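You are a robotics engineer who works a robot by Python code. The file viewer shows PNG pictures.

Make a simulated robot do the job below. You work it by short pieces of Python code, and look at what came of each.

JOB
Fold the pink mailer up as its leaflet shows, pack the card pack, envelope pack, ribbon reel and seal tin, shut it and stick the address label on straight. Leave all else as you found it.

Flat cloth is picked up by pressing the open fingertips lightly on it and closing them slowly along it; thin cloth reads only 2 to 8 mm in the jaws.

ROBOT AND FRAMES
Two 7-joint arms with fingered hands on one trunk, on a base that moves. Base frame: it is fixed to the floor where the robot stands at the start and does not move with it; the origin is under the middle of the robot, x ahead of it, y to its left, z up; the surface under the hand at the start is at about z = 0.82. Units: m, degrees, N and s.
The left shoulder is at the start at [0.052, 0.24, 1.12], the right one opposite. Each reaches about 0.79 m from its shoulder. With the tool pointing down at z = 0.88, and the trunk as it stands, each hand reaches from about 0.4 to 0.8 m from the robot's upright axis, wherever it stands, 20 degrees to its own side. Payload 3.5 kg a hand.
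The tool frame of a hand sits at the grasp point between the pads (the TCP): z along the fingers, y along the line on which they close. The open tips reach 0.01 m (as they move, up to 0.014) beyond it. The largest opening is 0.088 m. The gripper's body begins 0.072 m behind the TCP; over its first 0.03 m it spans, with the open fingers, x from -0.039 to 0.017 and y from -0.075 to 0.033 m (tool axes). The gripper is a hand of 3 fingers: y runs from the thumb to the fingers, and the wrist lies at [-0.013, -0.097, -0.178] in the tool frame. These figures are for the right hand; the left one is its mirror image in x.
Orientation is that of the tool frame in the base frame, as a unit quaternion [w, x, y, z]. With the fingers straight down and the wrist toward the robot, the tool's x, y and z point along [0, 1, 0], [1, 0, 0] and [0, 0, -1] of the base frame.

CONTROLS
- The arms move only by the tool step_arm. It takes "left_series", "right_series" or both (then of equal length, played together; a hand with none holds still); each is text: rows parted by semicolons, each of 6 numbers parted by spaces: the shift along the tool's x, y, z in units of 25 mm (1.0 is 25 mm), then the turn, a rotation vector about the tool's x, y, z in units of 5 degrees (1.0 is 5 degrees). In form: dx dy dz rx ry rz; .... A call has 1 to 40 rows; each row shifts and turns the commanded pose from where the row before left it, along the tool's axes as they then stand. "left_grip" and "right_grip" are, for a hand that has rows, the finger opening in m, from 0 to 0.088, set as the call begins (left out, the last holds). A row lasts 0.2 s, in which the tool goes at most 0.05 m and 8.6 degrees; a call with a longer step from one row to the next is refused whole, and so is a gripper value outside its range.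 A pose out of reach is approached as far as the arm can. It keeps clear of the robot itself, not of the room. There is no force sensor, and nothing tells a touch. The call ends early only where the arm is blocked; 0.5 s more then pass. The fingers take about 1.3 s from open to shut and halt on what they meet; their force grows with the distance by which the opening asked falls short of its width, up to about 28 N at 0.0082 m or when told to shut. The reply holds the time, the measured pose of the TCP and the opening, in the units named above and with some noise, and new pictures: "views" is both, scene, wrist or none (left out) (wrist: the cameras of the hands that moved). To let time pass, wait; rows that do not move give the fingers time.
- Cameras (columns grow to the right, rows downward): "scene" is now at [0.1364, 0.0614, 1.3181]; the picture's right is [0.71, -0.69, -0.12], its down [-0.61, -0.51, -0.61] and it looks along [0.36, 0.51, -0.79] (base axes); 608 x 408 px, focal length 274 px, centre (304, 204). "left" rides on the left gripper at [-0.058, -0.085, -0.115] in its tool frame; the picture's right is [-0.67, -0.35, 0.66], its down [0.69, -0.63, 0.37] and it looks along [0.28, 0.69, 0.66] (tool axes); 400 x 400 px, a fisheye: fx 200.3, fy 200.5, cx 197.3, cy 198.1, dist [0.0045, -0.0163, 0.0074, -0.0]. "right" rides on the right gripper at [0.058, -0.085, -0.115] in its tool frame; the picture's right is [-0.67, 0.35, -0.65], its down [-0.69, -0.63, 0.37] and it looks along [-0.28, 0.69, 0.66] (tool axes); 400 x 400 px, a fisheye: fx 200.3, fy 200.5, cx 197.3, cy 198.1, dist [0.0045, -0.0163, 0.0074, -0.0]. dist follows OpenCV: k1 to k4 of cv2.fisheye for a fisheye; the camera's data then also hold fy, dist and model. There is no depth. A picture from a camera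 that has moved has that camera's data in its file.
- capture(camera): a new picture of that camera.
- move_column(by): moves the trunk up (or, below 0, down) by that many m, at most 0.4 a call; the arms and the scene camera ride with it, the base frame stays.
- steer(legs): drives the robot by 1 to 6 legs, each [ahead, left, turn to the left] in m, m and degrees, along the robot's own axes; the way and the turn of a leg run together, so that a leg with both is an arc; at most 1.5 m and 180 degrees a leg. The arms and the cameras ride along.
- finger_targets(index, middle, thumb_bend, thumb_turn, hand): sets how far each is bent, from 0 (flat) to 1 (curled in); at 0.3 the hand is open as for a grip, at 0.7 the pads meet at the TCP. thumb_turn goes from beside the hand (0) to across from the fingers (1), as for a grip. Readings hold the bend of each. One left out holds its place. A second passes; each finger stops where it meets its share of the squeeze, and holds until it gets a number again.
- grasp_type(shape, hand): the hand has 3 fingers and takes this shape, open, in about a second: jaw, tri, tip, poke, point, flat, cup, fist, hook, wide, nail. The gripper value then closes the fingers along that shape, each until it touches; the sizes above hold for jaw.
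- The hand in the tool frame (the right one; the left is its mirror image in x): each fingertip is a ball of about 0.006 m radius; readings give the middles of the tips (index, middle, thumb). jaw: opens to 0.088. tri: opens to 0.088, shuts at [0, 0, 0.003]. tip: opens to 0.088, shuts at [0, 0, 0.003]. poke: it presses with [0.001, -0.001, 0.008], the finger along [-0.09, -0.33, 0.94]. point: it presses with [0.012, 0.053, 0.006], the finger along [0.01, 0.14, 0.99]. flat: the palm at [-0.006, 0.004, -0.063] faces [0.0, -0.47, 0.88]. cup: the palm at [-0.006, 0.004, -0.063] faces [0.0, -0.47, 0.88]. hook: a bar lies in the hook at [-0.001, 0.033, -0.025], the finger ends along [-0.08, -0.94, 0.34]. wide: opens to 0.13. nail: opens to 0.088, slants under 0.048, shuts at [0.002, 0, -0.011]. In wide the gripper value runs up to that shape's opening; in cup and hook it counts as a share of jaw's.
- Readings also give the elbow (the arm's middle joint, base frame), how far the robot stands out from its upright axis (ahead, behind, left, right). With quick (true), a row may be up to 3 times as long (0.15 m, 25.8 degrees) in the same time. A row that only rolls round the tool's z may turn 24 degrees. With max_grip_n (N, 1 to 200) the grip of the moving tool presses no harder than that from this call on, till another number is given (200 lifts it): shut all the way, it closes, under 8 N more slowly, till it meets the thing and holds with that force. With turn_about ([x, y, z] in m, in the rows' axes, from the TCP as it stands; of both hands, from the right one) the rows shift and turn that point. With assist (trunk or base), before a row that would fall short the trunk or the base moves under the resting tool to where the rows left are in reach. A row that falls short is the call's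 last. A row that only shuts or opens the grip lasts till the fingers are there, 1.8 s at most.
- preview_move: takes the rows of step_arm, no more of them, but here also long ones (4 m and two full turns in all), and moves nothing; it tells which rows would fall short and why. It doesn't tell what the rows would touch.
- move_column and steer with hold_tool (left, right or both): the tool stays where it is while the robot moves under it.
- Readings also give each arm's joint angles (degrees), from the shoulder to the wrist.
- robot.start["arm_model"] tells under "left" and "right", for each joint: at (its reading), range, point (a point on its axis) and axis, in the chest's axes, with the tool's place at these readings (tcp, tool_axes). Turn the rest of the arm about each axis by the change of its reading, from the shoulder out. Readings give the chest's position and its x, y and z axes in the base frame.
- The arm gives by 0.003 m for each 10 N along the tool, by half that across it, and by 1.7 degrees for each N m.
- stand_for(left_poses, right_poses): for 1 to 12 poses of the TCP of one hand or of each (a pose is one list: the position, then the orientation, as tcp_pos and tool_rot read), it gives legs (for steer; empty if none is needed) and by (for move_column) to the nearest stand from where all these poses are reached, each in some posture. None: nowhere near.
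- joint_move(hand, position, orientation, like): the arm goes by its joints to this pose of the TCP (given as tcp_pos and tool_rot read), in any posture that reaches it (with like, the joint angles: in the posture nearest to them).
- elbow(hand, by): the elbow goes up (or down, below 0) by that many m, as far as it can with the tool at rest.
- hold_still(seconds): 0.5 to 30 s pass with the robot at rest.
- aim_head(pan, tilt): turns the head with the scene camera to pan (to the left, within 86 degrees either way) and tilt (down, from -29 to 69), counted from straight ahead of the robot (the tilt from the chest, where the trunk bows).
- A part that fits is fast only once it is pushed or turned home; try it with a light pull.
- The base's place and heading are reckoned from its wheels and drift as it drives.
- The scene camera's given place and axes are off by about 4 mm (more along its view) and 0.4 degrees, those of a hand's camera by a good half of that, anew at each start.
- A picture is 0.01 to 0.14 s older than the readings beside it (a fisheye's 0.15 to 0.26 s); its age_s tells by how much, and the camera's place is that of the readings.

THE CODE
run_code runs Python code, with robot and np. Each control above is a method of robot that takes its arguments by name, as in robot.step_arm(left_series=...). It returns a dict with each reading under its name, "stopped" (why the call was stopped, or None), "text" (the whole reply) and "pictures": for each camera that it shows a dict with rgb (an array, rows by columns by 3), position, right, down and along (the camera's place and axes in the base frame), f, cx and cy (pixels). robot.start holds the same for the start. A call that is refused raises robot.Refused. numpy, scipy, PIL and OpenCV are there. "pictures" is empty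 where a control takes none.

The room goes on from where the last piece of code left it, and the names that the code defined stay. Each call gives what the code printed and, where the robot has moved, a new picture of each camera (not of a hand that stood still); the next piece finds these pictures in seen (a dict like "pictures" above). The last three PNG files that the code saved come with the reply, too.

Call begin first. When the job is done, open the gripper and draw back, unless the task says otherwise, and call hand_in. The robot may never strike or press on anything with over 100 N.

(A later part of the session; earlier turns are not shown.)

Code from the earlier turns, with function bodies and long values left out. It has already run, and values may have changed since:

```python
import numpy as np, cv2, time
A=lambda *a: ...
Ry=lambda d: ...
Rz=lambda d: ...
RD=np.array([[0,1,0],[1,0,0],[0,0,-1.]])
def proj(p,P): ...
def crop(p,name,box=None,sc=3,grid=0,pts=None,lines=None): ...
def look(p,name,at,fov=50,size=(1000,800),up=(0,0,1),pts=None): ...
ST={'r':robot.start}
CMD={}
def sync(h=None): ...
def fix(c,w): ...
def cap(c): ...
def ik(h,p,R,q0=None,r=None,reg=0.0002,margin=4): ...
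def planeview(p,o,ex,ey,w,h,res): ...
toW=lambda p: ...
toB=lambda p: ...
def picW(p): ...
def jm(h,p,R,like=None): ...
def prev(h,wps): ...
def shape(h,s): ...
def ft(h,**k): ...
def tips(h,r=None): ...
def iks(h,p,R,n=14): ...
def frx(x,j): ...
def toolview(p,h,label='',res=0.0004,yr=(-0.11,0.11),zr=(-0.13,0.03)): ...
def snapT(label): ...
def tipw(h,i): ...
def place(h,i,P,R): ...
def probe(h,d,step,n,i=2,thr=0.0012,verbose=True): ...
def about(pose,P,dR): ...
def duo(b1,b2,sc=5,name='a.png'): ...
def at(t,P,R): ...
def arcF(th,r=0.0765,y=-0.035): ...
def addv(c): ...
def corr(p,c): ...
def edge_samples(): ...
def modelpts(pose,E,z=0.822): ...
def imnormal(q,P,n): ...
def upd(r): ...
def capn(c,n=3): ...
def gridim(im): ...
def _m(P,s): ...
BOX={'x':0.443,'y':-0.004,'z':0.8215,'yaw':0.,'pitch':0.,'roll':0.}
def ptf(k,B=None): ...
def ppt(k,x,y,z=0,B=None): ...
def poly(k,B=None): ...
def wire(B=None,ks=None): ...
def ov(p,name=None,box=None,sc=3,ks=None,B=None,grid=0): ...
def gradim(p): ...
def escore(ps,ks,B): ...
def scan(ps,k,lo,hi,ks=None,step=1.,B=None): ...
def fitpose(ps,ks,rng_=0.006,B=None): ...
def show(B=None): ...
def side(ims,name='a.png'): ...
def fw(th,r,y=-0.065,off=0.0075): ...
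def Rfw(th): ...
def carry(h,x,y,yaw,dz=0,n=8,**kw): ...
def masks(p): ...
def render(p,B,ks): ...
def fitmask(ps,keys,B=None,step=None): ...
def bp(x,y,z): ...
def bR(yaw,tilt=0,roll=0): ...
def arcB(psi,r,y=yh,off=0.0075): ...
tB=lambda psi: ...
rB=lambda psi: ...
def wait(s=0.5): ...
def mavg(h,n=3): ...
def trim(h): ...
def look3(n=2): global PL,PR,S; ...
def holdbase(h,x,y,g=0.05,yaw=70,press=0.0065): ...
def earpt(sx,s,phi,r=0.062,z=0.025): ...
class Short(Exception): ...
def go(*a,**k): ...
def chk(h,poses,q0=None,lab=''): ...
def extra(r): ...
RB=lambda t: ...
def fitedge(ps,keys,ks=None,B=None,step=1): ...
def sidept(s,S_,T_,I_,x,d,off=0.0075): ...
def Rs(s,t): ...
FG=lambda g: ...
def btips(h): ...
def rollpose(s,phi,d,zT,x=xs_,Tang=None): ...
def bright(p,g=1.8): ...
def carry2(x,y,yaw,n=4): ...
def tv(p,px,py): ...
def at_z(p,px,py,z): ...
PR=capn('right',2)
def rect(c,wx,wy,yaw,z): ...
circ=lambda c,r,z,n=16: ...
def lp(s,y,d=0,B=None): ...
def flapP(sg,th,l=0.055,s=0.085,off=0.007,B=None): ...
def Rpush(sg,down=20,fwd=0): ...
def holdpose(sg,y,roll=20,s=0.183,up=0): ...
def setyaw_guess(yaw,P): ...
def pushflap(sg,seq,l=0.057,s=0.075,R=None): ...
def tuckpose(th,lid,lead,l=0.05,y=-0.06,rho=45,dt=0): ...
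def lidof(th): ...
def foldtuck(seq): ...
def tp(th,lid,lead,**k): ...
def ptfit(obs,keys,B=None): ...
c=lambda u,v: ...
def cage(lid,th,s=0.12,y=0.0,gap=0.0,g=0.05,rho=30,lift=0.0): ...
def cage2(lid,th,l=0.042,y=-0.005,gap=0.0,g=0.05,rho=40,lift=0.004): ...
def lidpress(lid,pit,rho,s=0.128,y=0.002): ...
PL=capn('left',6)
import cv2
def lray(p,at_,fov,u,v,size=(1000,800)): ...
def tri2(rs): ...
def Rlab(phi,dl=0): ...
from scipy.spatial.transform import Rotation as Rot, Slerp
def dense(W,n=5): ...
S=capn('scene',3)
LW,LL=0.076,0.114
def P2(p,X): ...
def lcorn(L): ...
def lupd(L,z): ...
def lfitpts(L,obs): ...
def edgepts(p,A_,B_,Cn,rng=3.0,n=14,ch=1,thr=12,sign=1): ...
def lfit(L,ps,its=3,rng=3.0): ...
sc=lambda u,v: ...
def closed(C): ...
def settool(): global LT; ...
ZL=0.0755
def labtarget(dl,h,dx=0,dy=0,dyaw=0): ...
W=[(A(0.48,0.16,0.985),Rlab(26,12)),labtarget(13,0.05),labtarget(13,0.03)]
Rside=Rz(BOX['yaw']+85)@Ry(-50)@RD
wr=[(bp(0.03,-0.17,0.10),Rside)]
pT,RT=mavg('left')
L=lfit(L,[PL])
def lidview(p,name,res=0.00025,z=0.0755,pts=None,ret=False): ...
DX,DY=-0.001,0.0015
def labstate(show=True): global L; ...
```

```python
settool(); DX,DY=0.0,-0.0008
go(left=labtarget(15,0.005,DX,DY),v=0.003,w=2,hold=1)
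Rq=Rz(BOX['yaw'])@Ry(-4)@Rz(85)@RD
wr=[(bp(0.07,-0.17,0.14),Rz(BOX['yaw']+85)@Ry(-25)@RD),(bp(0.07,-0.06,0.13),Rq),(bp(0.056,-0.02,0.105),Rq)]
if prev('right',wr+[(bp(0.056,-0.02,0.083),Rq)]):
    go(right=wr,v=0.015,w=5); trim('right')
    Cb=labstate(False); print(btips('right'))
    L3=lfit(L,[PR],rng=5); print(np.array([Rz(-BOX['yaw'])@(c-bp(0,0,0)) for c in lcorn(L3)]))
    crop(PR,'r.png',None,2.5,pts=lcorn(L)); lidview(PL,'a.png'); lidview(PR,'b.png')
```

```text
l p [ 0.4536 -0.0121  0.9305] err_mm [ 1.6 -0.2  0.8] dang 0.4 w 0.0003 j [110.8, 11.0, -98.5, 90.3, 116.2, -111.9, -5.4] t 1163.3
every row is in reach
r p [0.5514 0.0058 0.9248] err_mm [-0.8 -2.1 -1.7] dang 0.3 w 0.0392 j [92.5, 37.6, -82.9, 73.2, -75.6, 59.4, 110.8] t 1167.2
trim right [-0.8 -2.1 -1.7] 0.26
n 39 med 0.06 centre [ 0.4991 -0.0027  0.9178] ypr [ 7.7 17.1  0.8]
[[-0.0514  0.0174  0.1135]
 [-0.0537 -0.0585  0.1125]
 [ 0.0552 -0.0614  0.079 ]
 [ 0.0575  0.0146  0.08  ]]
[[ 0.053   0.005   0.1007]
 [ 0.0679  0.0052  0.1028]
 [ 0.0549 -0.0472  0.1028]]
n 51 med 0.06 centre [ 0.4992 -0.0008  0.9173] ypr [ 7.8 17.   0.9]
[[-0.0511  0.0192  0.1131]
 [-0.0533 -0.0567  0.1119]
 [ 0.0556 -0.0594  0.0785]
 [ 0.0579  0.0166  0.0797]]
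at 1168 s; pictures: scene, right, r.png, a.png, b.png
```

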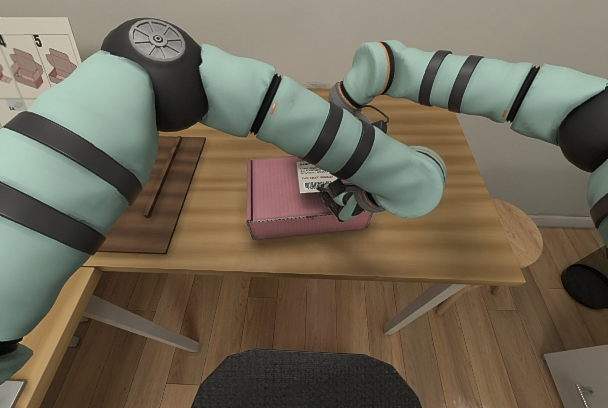

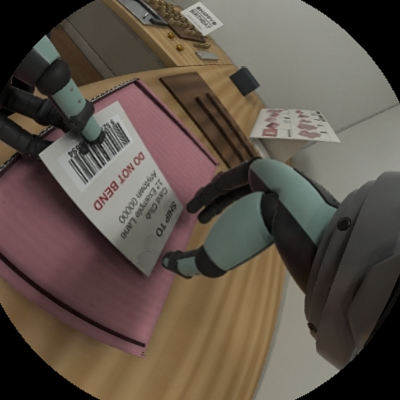

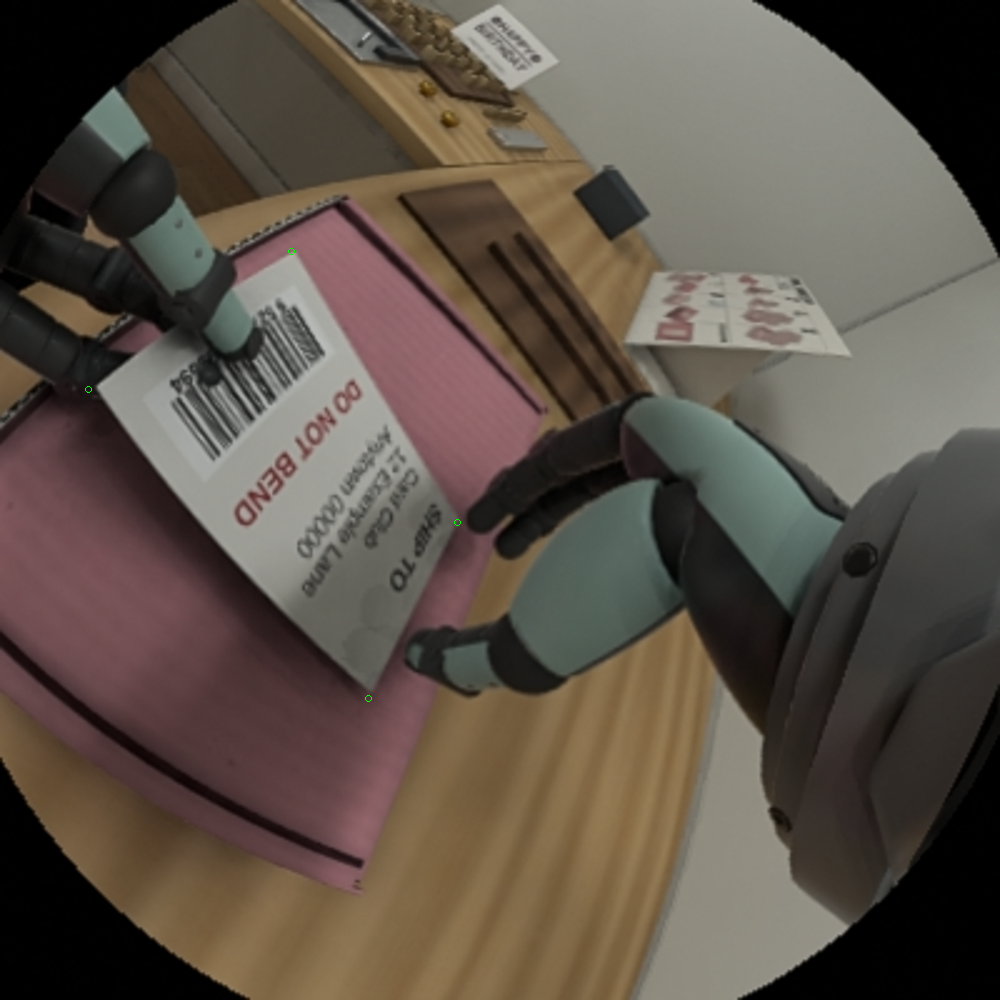

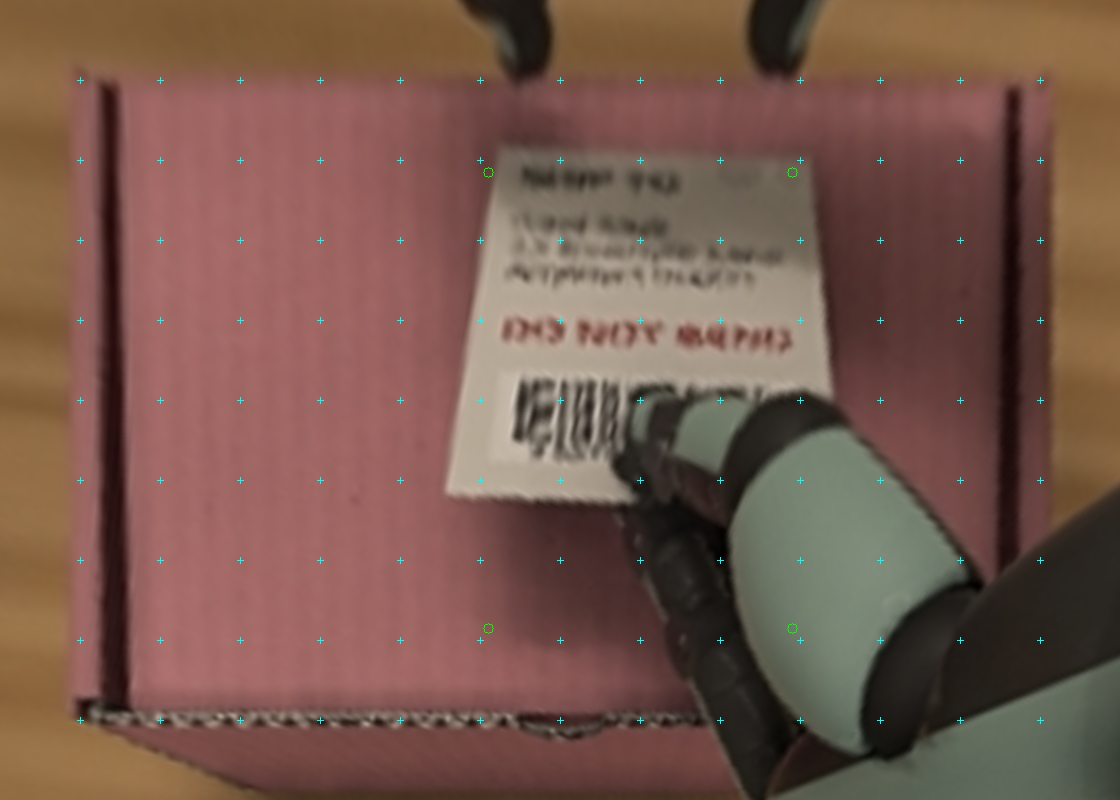

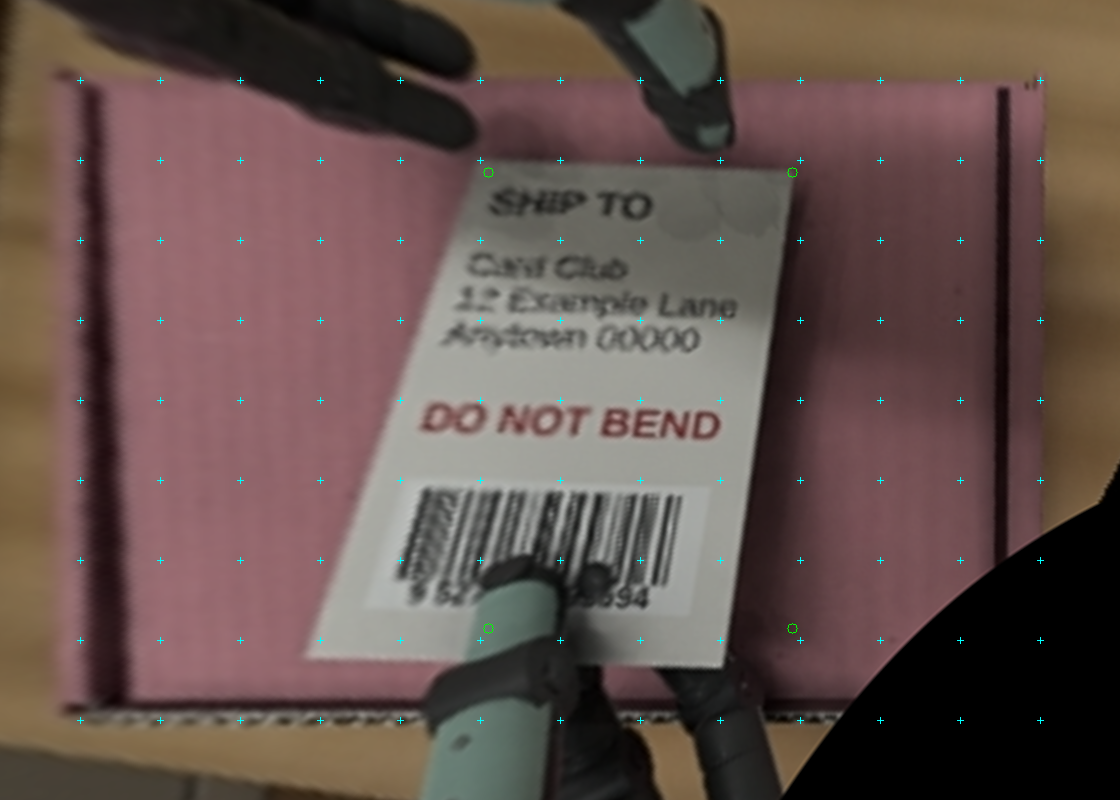

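```python
print(btips('left'),ST['r']['left_fingertips'])
settool(); DX,DY=0.0,0.0
go(left=labtarget(18.5,0.005,DX,DY),v=0.002,w=1,hold=3)
for k in range(2):
    Cb=labstate(False); print(ST['r']['left_fingertips'])
    wait(1)
lidview(PL,'a.png'); lidview(PR,'b.png')
```

```text
[[-0.0455 -0.0171  0.1064]
 [-0.0399 -0.0306  0.1034]
 [-0.0414 -0.0226  0.1131]] [[-0.0059, 0.0022, 0.003], [0.0089, 0.0044, 0.0023], [0.0003, -0.0049, 0.0017]]
l p [ 0.4544 -0.0101  0.9344] err_mm [-0.4  0.6  0.4] dang 0.5 w 0.0003 j [111.0, 11.4, -97.8, 88.6, 118.4, -112.1, -6.4] t 1169.1
n 38 med 0.06 centre [0.5012 0.001  0.9214] ypr [10.9 18.6  2. ]
[[-0.0501  0.0177  0.1193]
 [-0.0487 -0.0582  0.1169]
 [ 0.0593 -0.0551  0.0804]
 [ 0.0579  0.0209  0.0829]]
[[-0.0056, 0.0017, 0.0025], [0.0098, 0.0039, 0.002], [0.0003, -0.0049, 0.0017]]
n 38 med 0.06 centre [0.5017 0.0013 0.9213] ypr [10.8 18.5  1.1]
[[-0.0497  0.018   0.1185]
 [-0.0481 -0.058   0.1171]
 [ 0.06   -0.055   0.081 ]
 [ 0.0583  0.021   0.0824]]
[[-0.0056, 0.0017, 0.0025], [0.0095, 0.0056, 0.0016], [0.0003, -0.0049, 0.0017]]
at 1171 s; pictures: scene, left, a.png, b.png
```

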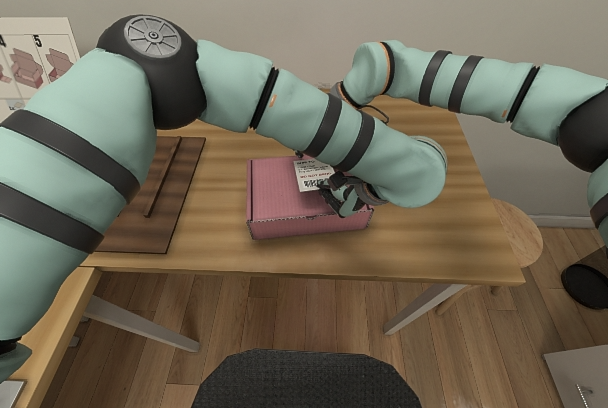

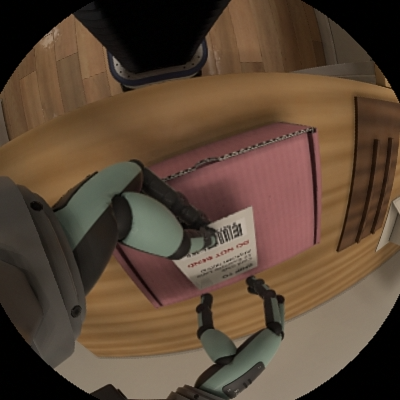

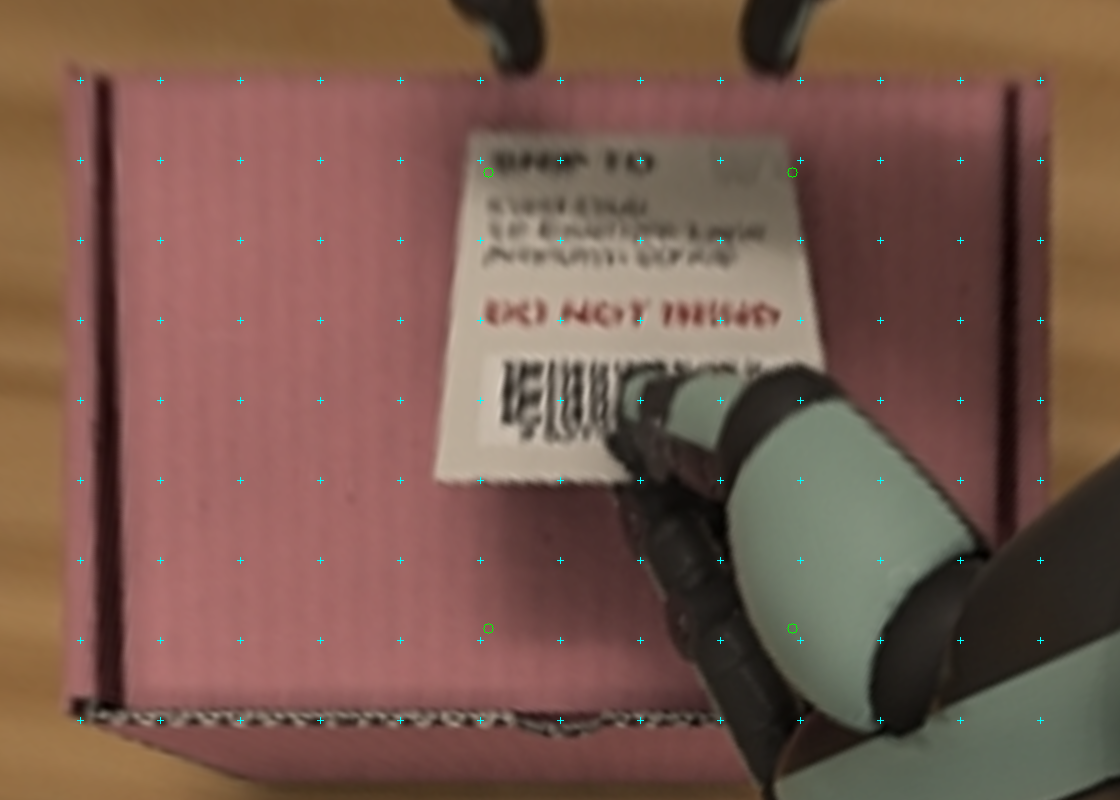

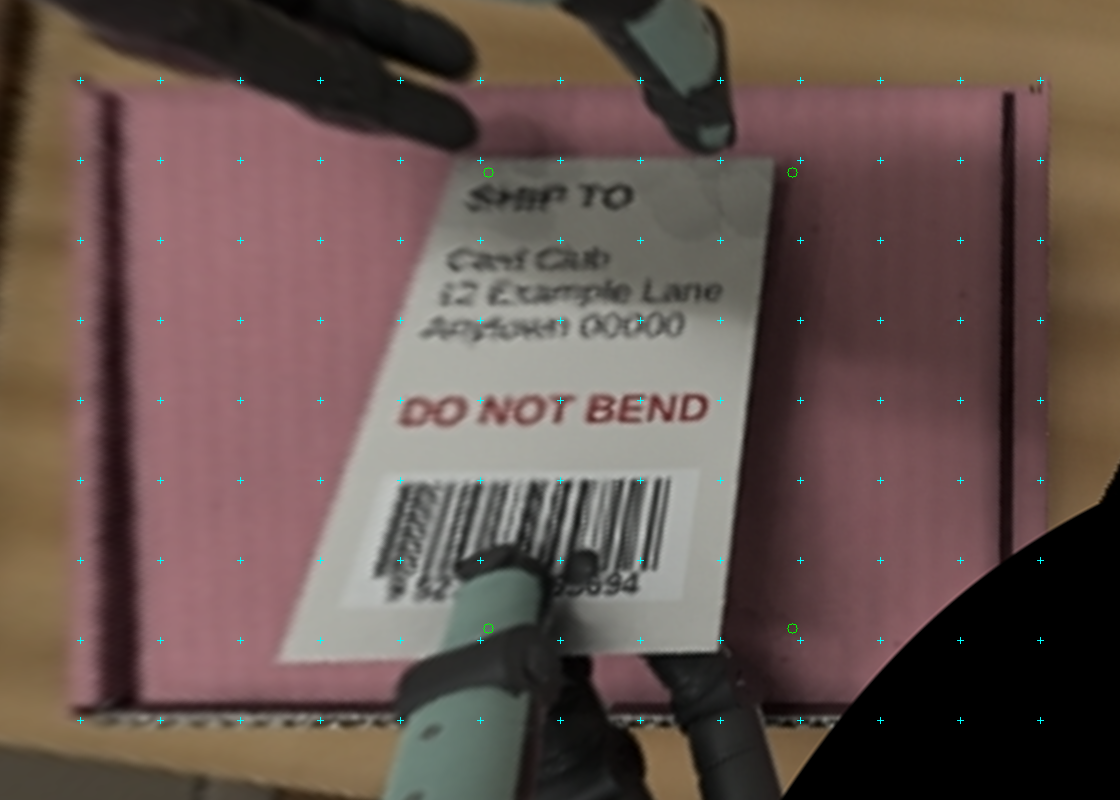

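```python
import io,contextlib
def quiet_fit(L,ps,**k):
    with contextlib.redirect_stdout(io.StringIO()): return lfit(L,ps,**k)
def ypr(R): return np.round(Rot.from_matrix(R).as_euler('ZYX',degrees=True),1)
for k in range(8):
    wait(0.5); p=cap('right'); Lk=quiet_fit(L,[p],rng=5,its=2)
    print(ST['r']['clock'],ypr(Rz(-BOX['yaw'])@Lk[1]),Rz(-BOX['yaw'])@(Lk[0]-bp(0,0,0)),ST['r']['left_fingertips'],ST['r']['left_bend'])
```

```text
1171.6 [ 1.8 17.9 -0.4] [ 0.0045 -0.0177  0.0989] [[-0.0052, 0.0033, 0.0029], [0.0089, 0.0037, 0.0033], [0.0003, -0.0049, 0.0017]] [0.69, 0.71, 0.7, 1.0]
1172.1 [ 1.8 17.8 -0.3] [ 0.0044 -0.0176  0.0989] [[-0.0052, 0.0033, 0.0029], [0.0089, 0.0037, 0.0033], [0.0003, -0.0049, 0.0017]] [0.69, 0.71, 0.7, 1.0]
1172.6 [ 1.9 17.8 -0.5] [ 0.0045 -0.0177  0.099 ] [[-0.0052, 0.0033, 0.0029], [0.0089, 0.0037, 0.0033], [0.0003, -0.0049, 0.0017]] [0.69, 0.71, 0.7, 1.0]
1173.2 [ 1.8 17.8 -0.4] [ 0.0045 -0.0177  0.0989] [[-0.0052, 0.0033, 0.0029], [0.0089, 0.0037, 0.0033], [0.0003, -0.0049, 0.0017]] [0.69, 0.71, 0.7, 1.0]
1173.7 [ 1.8 17.7 -0.3] [ 0.0044 -0.0176  0.0988] [[-0.0052, 0.0033, 0.0029], [0.0089, 0.0037, 0.0033], [0.0003, -0.0049, 0.0017]] [0.69, 0.71, 0.7, 1.0]
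1174.2 [ 1.8 17.5 -0.4] [ 0.0045 -0.0177  0.0992] [[-0.0052, 0.0033, 0.0029], [0.0089, 0.0037, 0.0033], [0.0003, -0.0049, 0.0017]] [0.69, 0.71, 0.7, 1.0]
1174.7 [ 1.8 17.2 -0.5] [ 0.0046 -0.0177  0.0994] [[-0.005, 0.0031, 0.0043], [0.0088, 0.0047, 0.0018], [0.0003, -0.0049, 0.0017]] [0.69, 0.71, 0.7, 1.0]
1175.2 [-0.4 17.3 -0.6] [ 0.0045 -0.0196  0.099 ] [[-0.005, 0.0031, 0.0043], [0.0088, 0.0047, 0.0018], [0.0003, -0.0049, 0.0017]] [0.69, 0.71, 0.7, 1.0]
at 1175 s; pictures: scene
```

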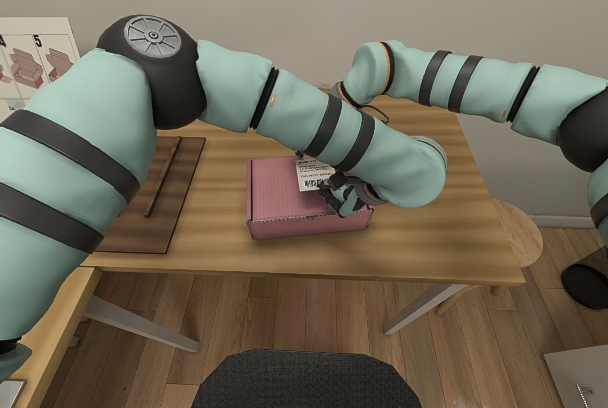

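```python
def Lnow(n=1):
    global L,PR,PL
    PR=capn('right',n); PL=capn('left',n)
    La=quiet_fit(L,[PR],rng=5,its=2); Lb=quiet_fit(La,[PL],rng=4,its=2)
    L=((La[0]+Lb[0])/2,Rot.from_matrix([La[1],Lb[1]]).mean().as_matrix())
    far=Rz(-BOX['yaw'])@(L[0]+L[1]@A(LL/2,0,0)-bp(0,0,0)); e=ypr(Rz(-BOX['yaw'])@L[1])
    print('R',ypr(Rz(-BOX['yaw'])@La[1]),'L',ypr(Rz(-BOX['yaw'])@Lb[1]),'far',far)
    return e,far
def nudge(tilt,h):
    # move the commanded pose by the error seen in the label's pose
    R=Rz(BOX['yaw'])@Ry(tilt); c=bp(LL/2,-0.020,ZL+h)-R@A(LL/2,0,0)
    dR=R@L[1].T; p,Rc=CMD['left']
    go(left=(c+dR@(p-L[0]),dR@Rc),v=0.003,w=1.5,quiet=True,hold=1)
go(right=(bp(0.0535,-0.02,0.095),Rq),v=0.005,quiet=True)
e,far=Lnow()
for k in range(4):
    nudge(17,0.0015); e,far=Lnow()
    if abs(e[0])<0.7 and abs(far[1]+0.02)<0.0015 and abs(far[0]-LL/2)<0.002: break
print(btips('right'))
go(right=(bp(0.0535,-0.02,0.0845),Rq),v=0.004,hold=1)
print(btips('right'))
e,far=Lnow(3)
crop(PR,'r.png',None,2.5,pts=lcorn(L)); lidview(PL,'a.png'); lidview(PR,'b.png')
```

```text
R [-0.6 17.1 -0.4] L [-0.2 17.6 -4.9] far [ 0.0524 -0.0193  0.0833]
R [ 0.1 17.4 -1.1] L [-0.2 16.9  0.2] far [ 0.0504 -0.019   0.0814]
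R [-0.3 13.9  0.8] L [-0.1 13.7  2. ] far [ 0.0535 -0.0223  0.0822]
R [12.6 23.6  9.5] L [12.6 24.  15.5] far [ 0.0466 -0.0314  0.0928]
STOPPED: stopped in row 13 (left hand): the arm was blocked; the commanded pose is now the measured one
l p [0.478  0.004  0.9154] err_mm [ -0.8 -11.1  22.3] dang 3.3 w 0.0003 j [103.7, 20.9, -94.6, 99.4, 98.6, -104.2, -9.3] t 1182.5
['clock: 1182.5', "left joints allow a turn about the tool's z of: [80.0, -200.0]", 'stopped in row 13 (left hand): the arm was blocked; the commanded pose is now the measured one']
NOTE ['stopped in row 13 (left hand): the arm was blocked; the commanded pose is now the measured one']
Traceback (most recent call last):
  File "code180", line 17, in <module>
    nudge(17,0.0015); e,far=Lnow()
    ~~~~~^^^^^^^^^^^
  File "code180", line 13, in nudge
    go(left=(c+dR@(p-L[0]),dR@Rc),v=0.003,w=1.5,quiet=True,hold=1)
    ~~^^^^^^^^^^^^^^^^^^^^^^^^^^^^^^^^^^^^^^^^^^^^^^^^^^^^^^^^^^^^
  File "code65", line 11, in go
    sync(h); raise Short(h)
             ^^^^^^^^^^^^^^
Short: left
at 1183 s; pictures: scene, right, left
```

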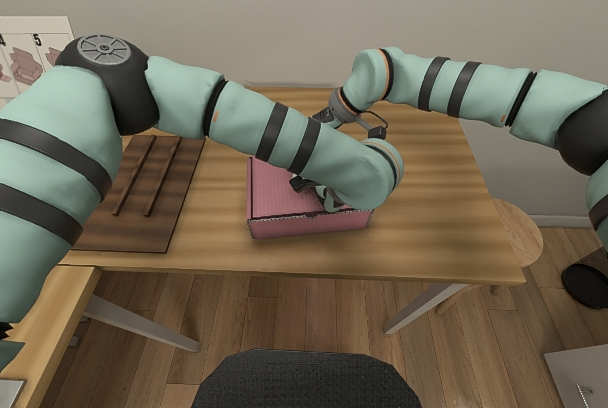

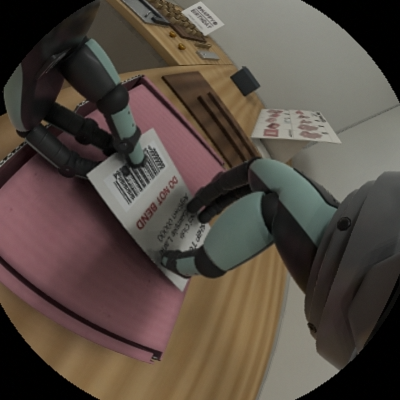

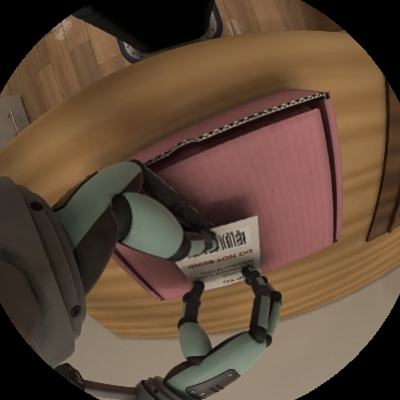

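```python
sync()
pl,Rl_=CMD['left']; pr,Rr_=CMD['right']
print(btips('left'),btips('right'))
go(left=(pl+A(0,0,0.022),Rl_),right=(pr+A(0.004,0,0.04),Rr_),v=0.005,hold=2)
look3(4)
print(btips('left'))
crop(PR,'r.png',None,2.5); crop(PL,'l.png',None,2.5); crop(S,'s.png',(200,100,420,280),5)
```

```text
[[-0.0183 -0.0074  0.0931]
 [-0.0139 -0.0202  0.0919]
 [-0.0127 -0.0104  0.1008]] [[ 0.0491  0.0048  0.0911]
 [ 0.064   0.005   0.0932]
 [ 0.0502 -0.0475  0.0925]]
l p [0.4773 0.0063 0.9406] err_mm [-0.7  2.3  3.2] dang 0.7 w 0.0003 j [106.7, 22.0, -93.8, 100.7, 102.1, -105.5, -9.1] t 1185.0
r p [0.5529 0.0083 0.9576] err_mm [-0.1  1.4  0.6] dang 0.0 w 0.0387 j [95.3, 38.9, -81.9, 74.0, -74.9, 61.6, 111.3] t 1185.0
[[-0.018  -0.0053  0.1185]
 [-0.0147 -0.0172  0.1159]
 [-0.0127 -0.0083  0.1251]]
at 1185 s; pictures: scene, right, left, r.png, l.png, s.png
```

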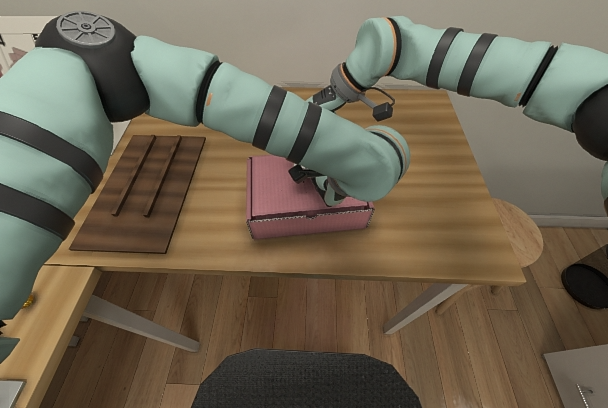

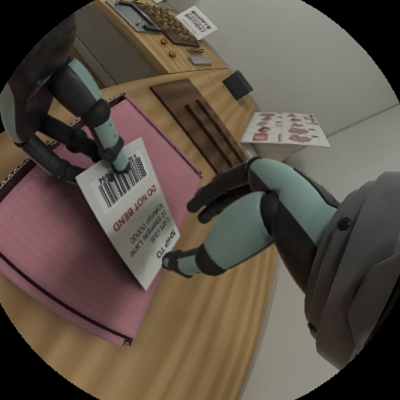

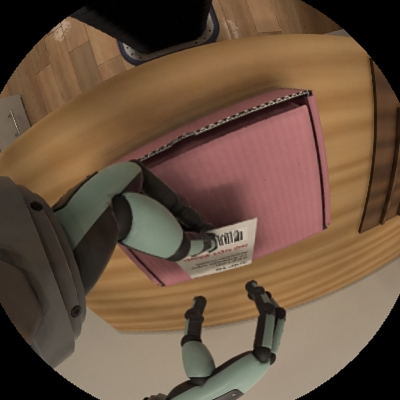

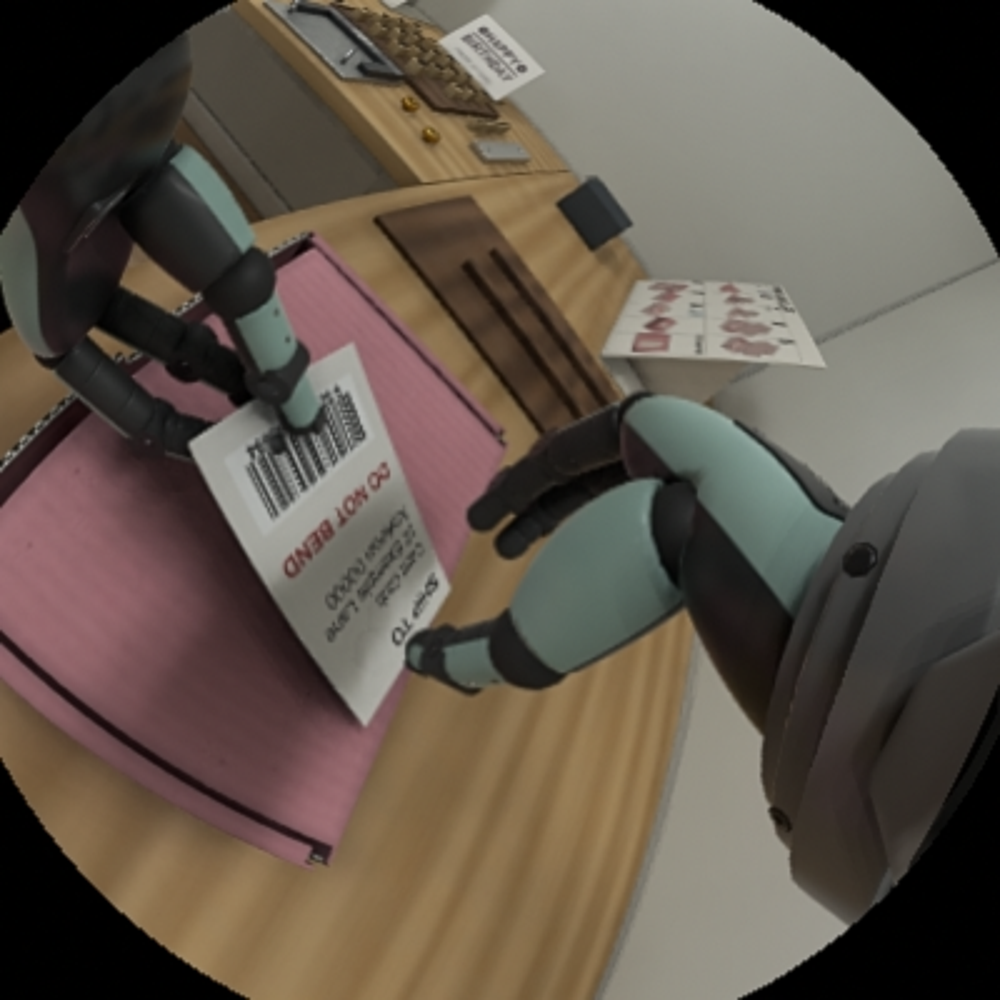

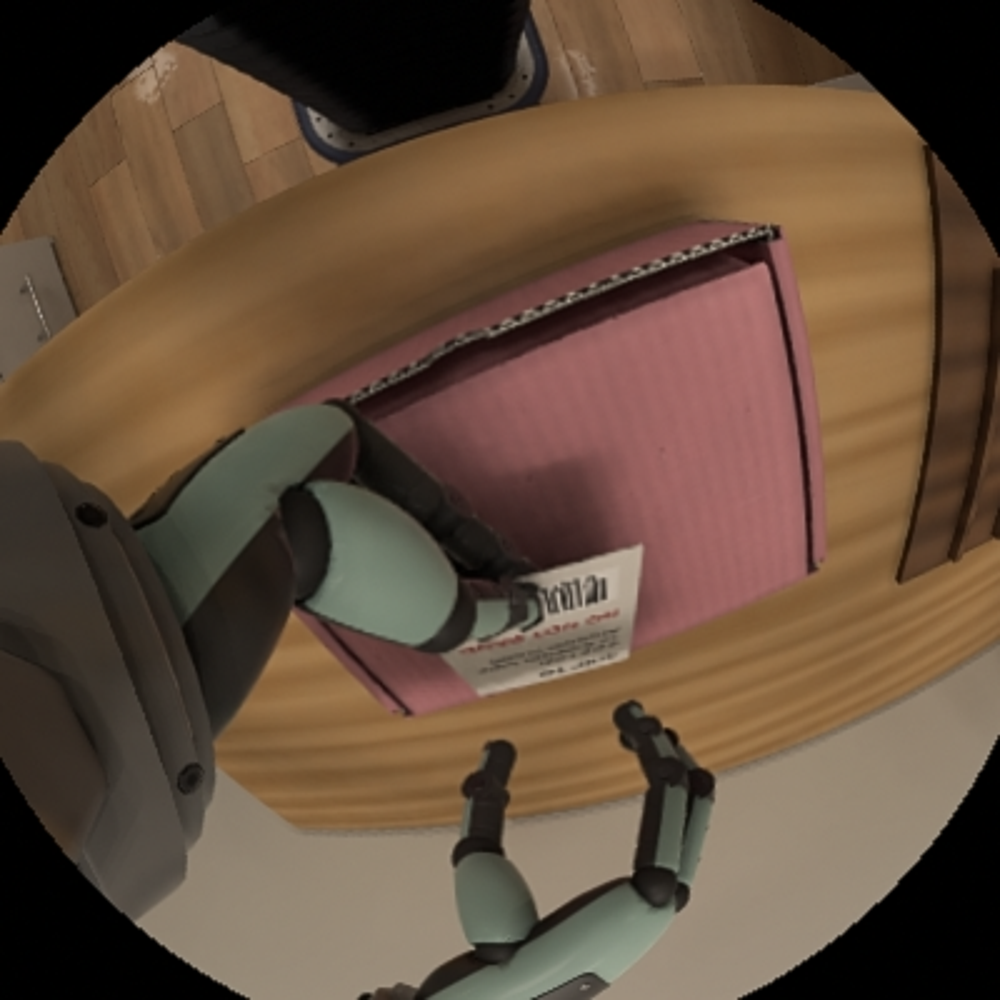

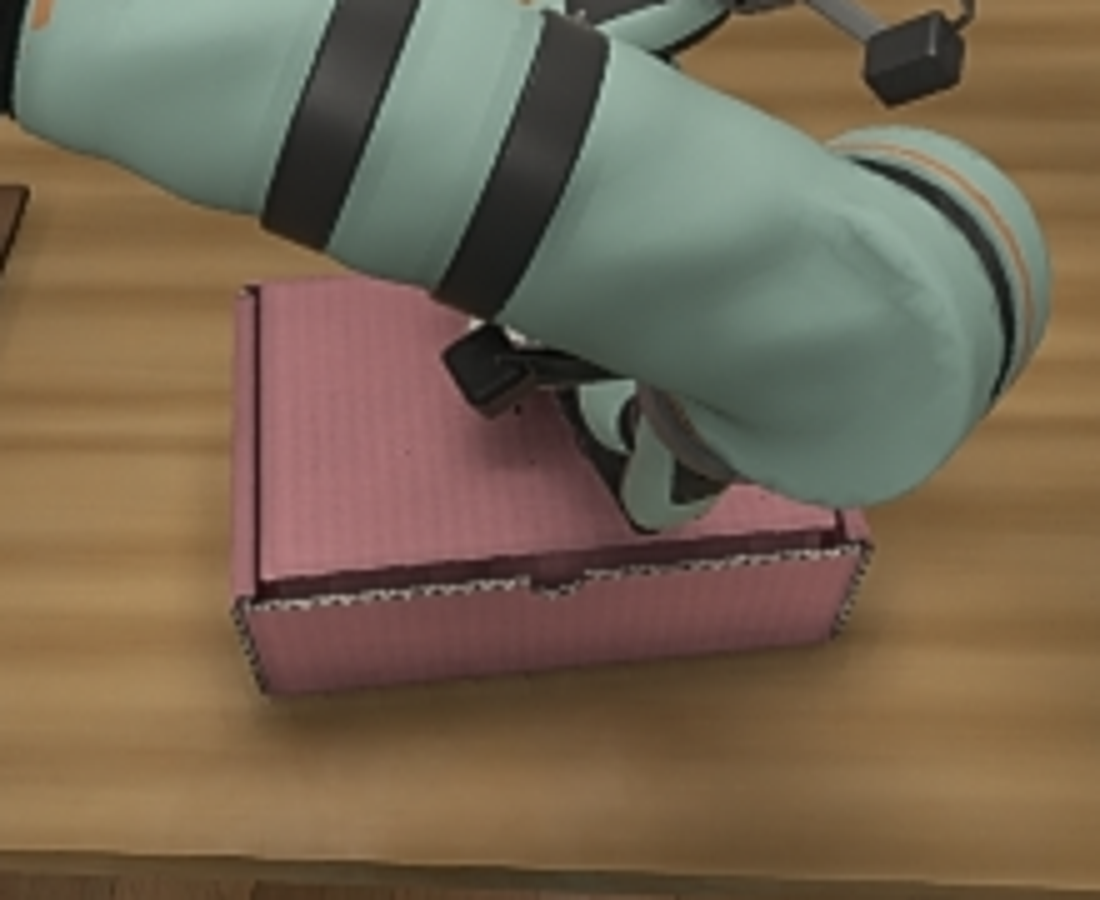

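```python
rc=lambda u,v:(u/2.5,v/2.5)
L=lfitpts((bp(0.03,-0.015,0.10),Rz(9)@Ry(20)),[(PR,0,rc(354,344)),(PR,1,rc(189,443)),(PR,2,rc(366,725)),(PR,3,rc(452,585)),(PL,0,rc(643,545)),(PL,3,rc(629,660)),(PL,2,rc(479,696))])
L=lfit(L,[PR,PL]); print(np.array([Rz(-BOX['yaw'])@(c-bp(0,0,0)) for c in lcorn(L)]))
settool()
pl,Rl_=CMD['left']
go(left=(pl+A(0,0,0.008),Rl_),v=0.003,hold=2)
look3(3)
pT,RT=mavg('left'); Lp=(pT+RT@LT[0],RT@LT[1])
L=lfit(Lp,[PL]); print(np.array([Rz(-BOX['yaw'])@(c-bp(0,0,0)) for c in lcorn(L)]))
crop(PR,'r.png',None,2.5,pts=lcorn(L)); crop(PL,'l.png',(160,190,280,300),8,pts=lcorn(Lp))
```

```text
res [ 0.2 -1.7 -0.9  0.3  0.7  1.7  0.3  1.6  1.  -0.3  0.2 -1.5  0.7 -0.5]
n 88 med 0.12 centre [0.5253 0.0069 0.9267] ypr [-2.5 22.5 -4.7]
[[-0.0158  0.0313  0.1241]
 [-0.0288 -0.0434  0.1299]
 [ 0.0743 -0.0648  0.0863]
 [ 0.0874  0.0099  0.0805]]
l p [0.4778 0.0054 0.9458] err_mm [-0.2  1.4  0.4] dang 0.7 w 0.0003 j [107.5, 22.5, -93.3, 101.0, 103.2, -105.8, -9.3] t 1186.0
n 36 med 0.1 centre [0.5089 0.0051 0.9458] ypr [-0.8 26.5 -2.3]
[[-0.0314  0.0305  0.1485]
 [-0.0433 -0.0445  0.1512]
 [ 0.0571 -0.0623  0.1002]
 [ 0.069   0.0127  0.0975]]
at 1186 s; pictures: scene, left, r.png, l.png
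```

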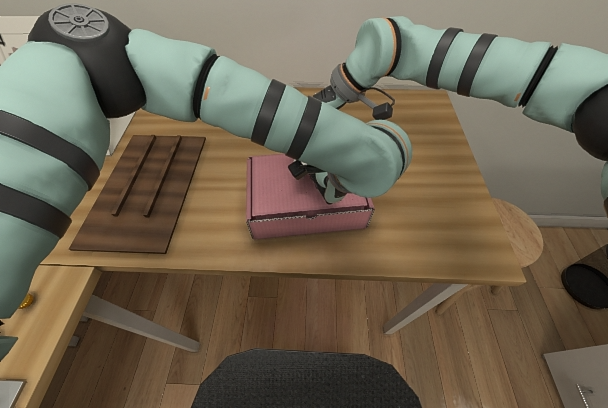

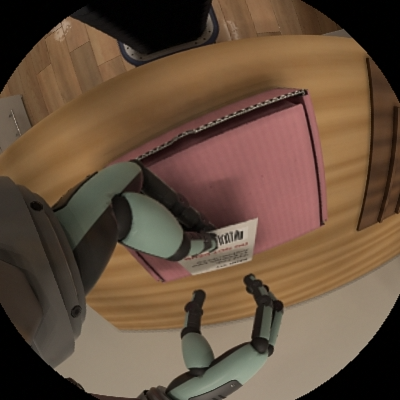

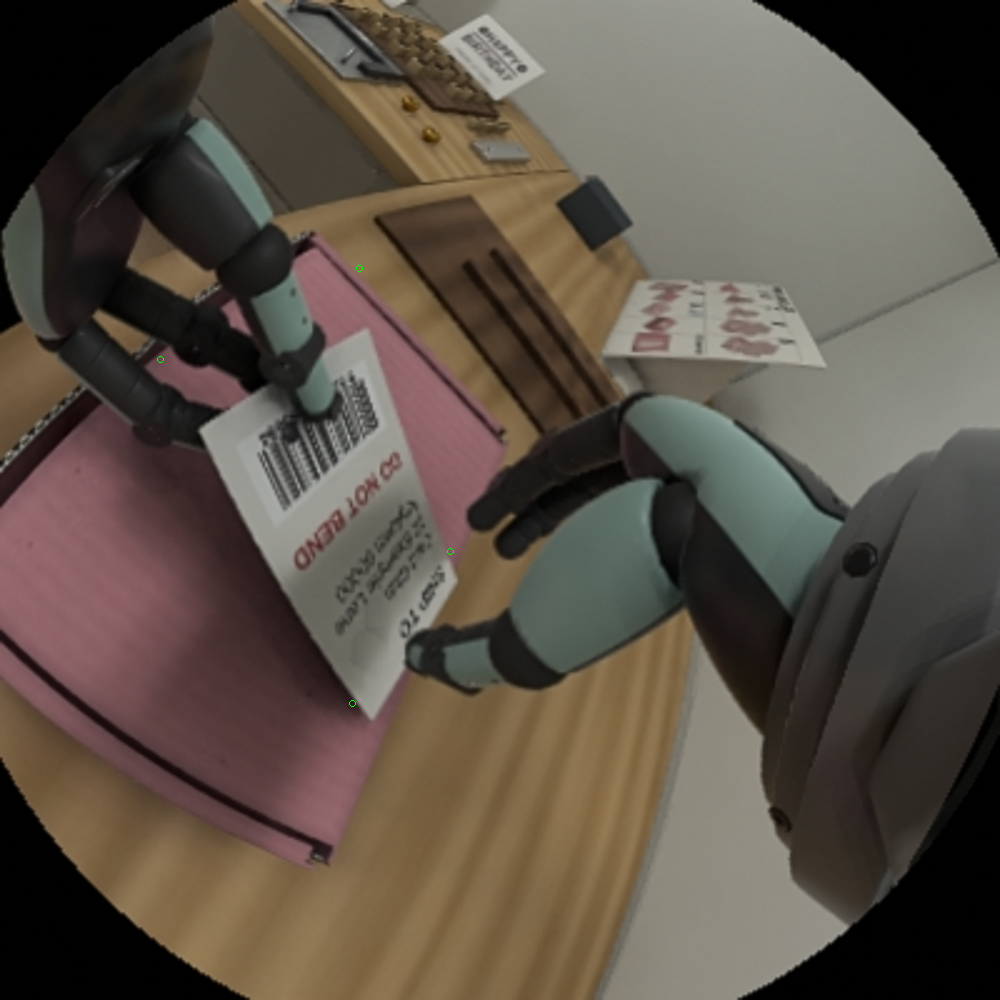

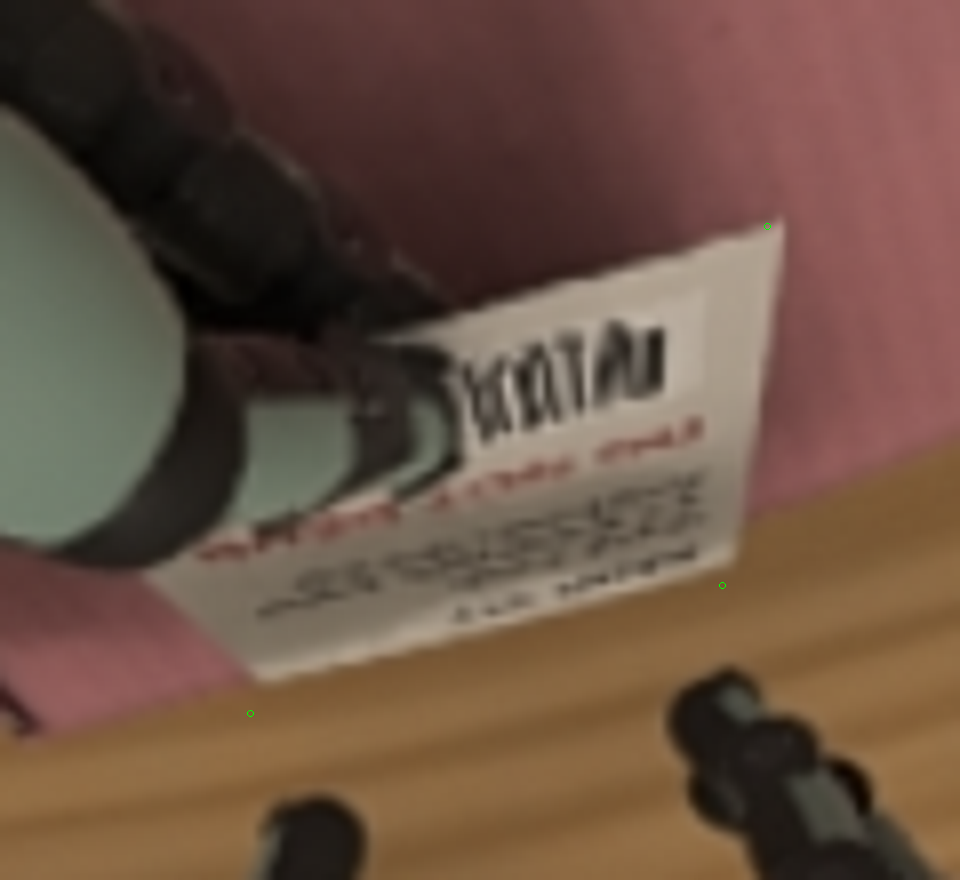

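```python
PRa=PR
pl,Rl_=CMD['left']
go(left=(pl+A(0,0,0.012),Rl_),v=0.003,hold=2)
look3(3)
print(ST['r']['left_fingertips'])
crop(PRa,'r0.png',(50,100,230,310),4.5); crop(PR,'r.png',(50,100,230,310),4.5); crop(PL,'l.png',(160,190,280,300),8)
```

```text
l p [0.4786 0.0052 0.9607] err_mm [0.6 1.2 3.3] dang 0.7 w 0.0003 j [108.9, 23.2, -92.6, 101.2, 105.0, -106.3, -9.8] t 1187.3
[[-0.005, -0.001, 0.0015], [0.008, 0.0036, 0.0017], [0.0007, -0.0077, 0.0031]]
at 1187 s; pictures: scene, left, r0.png, r.png, l.png
```

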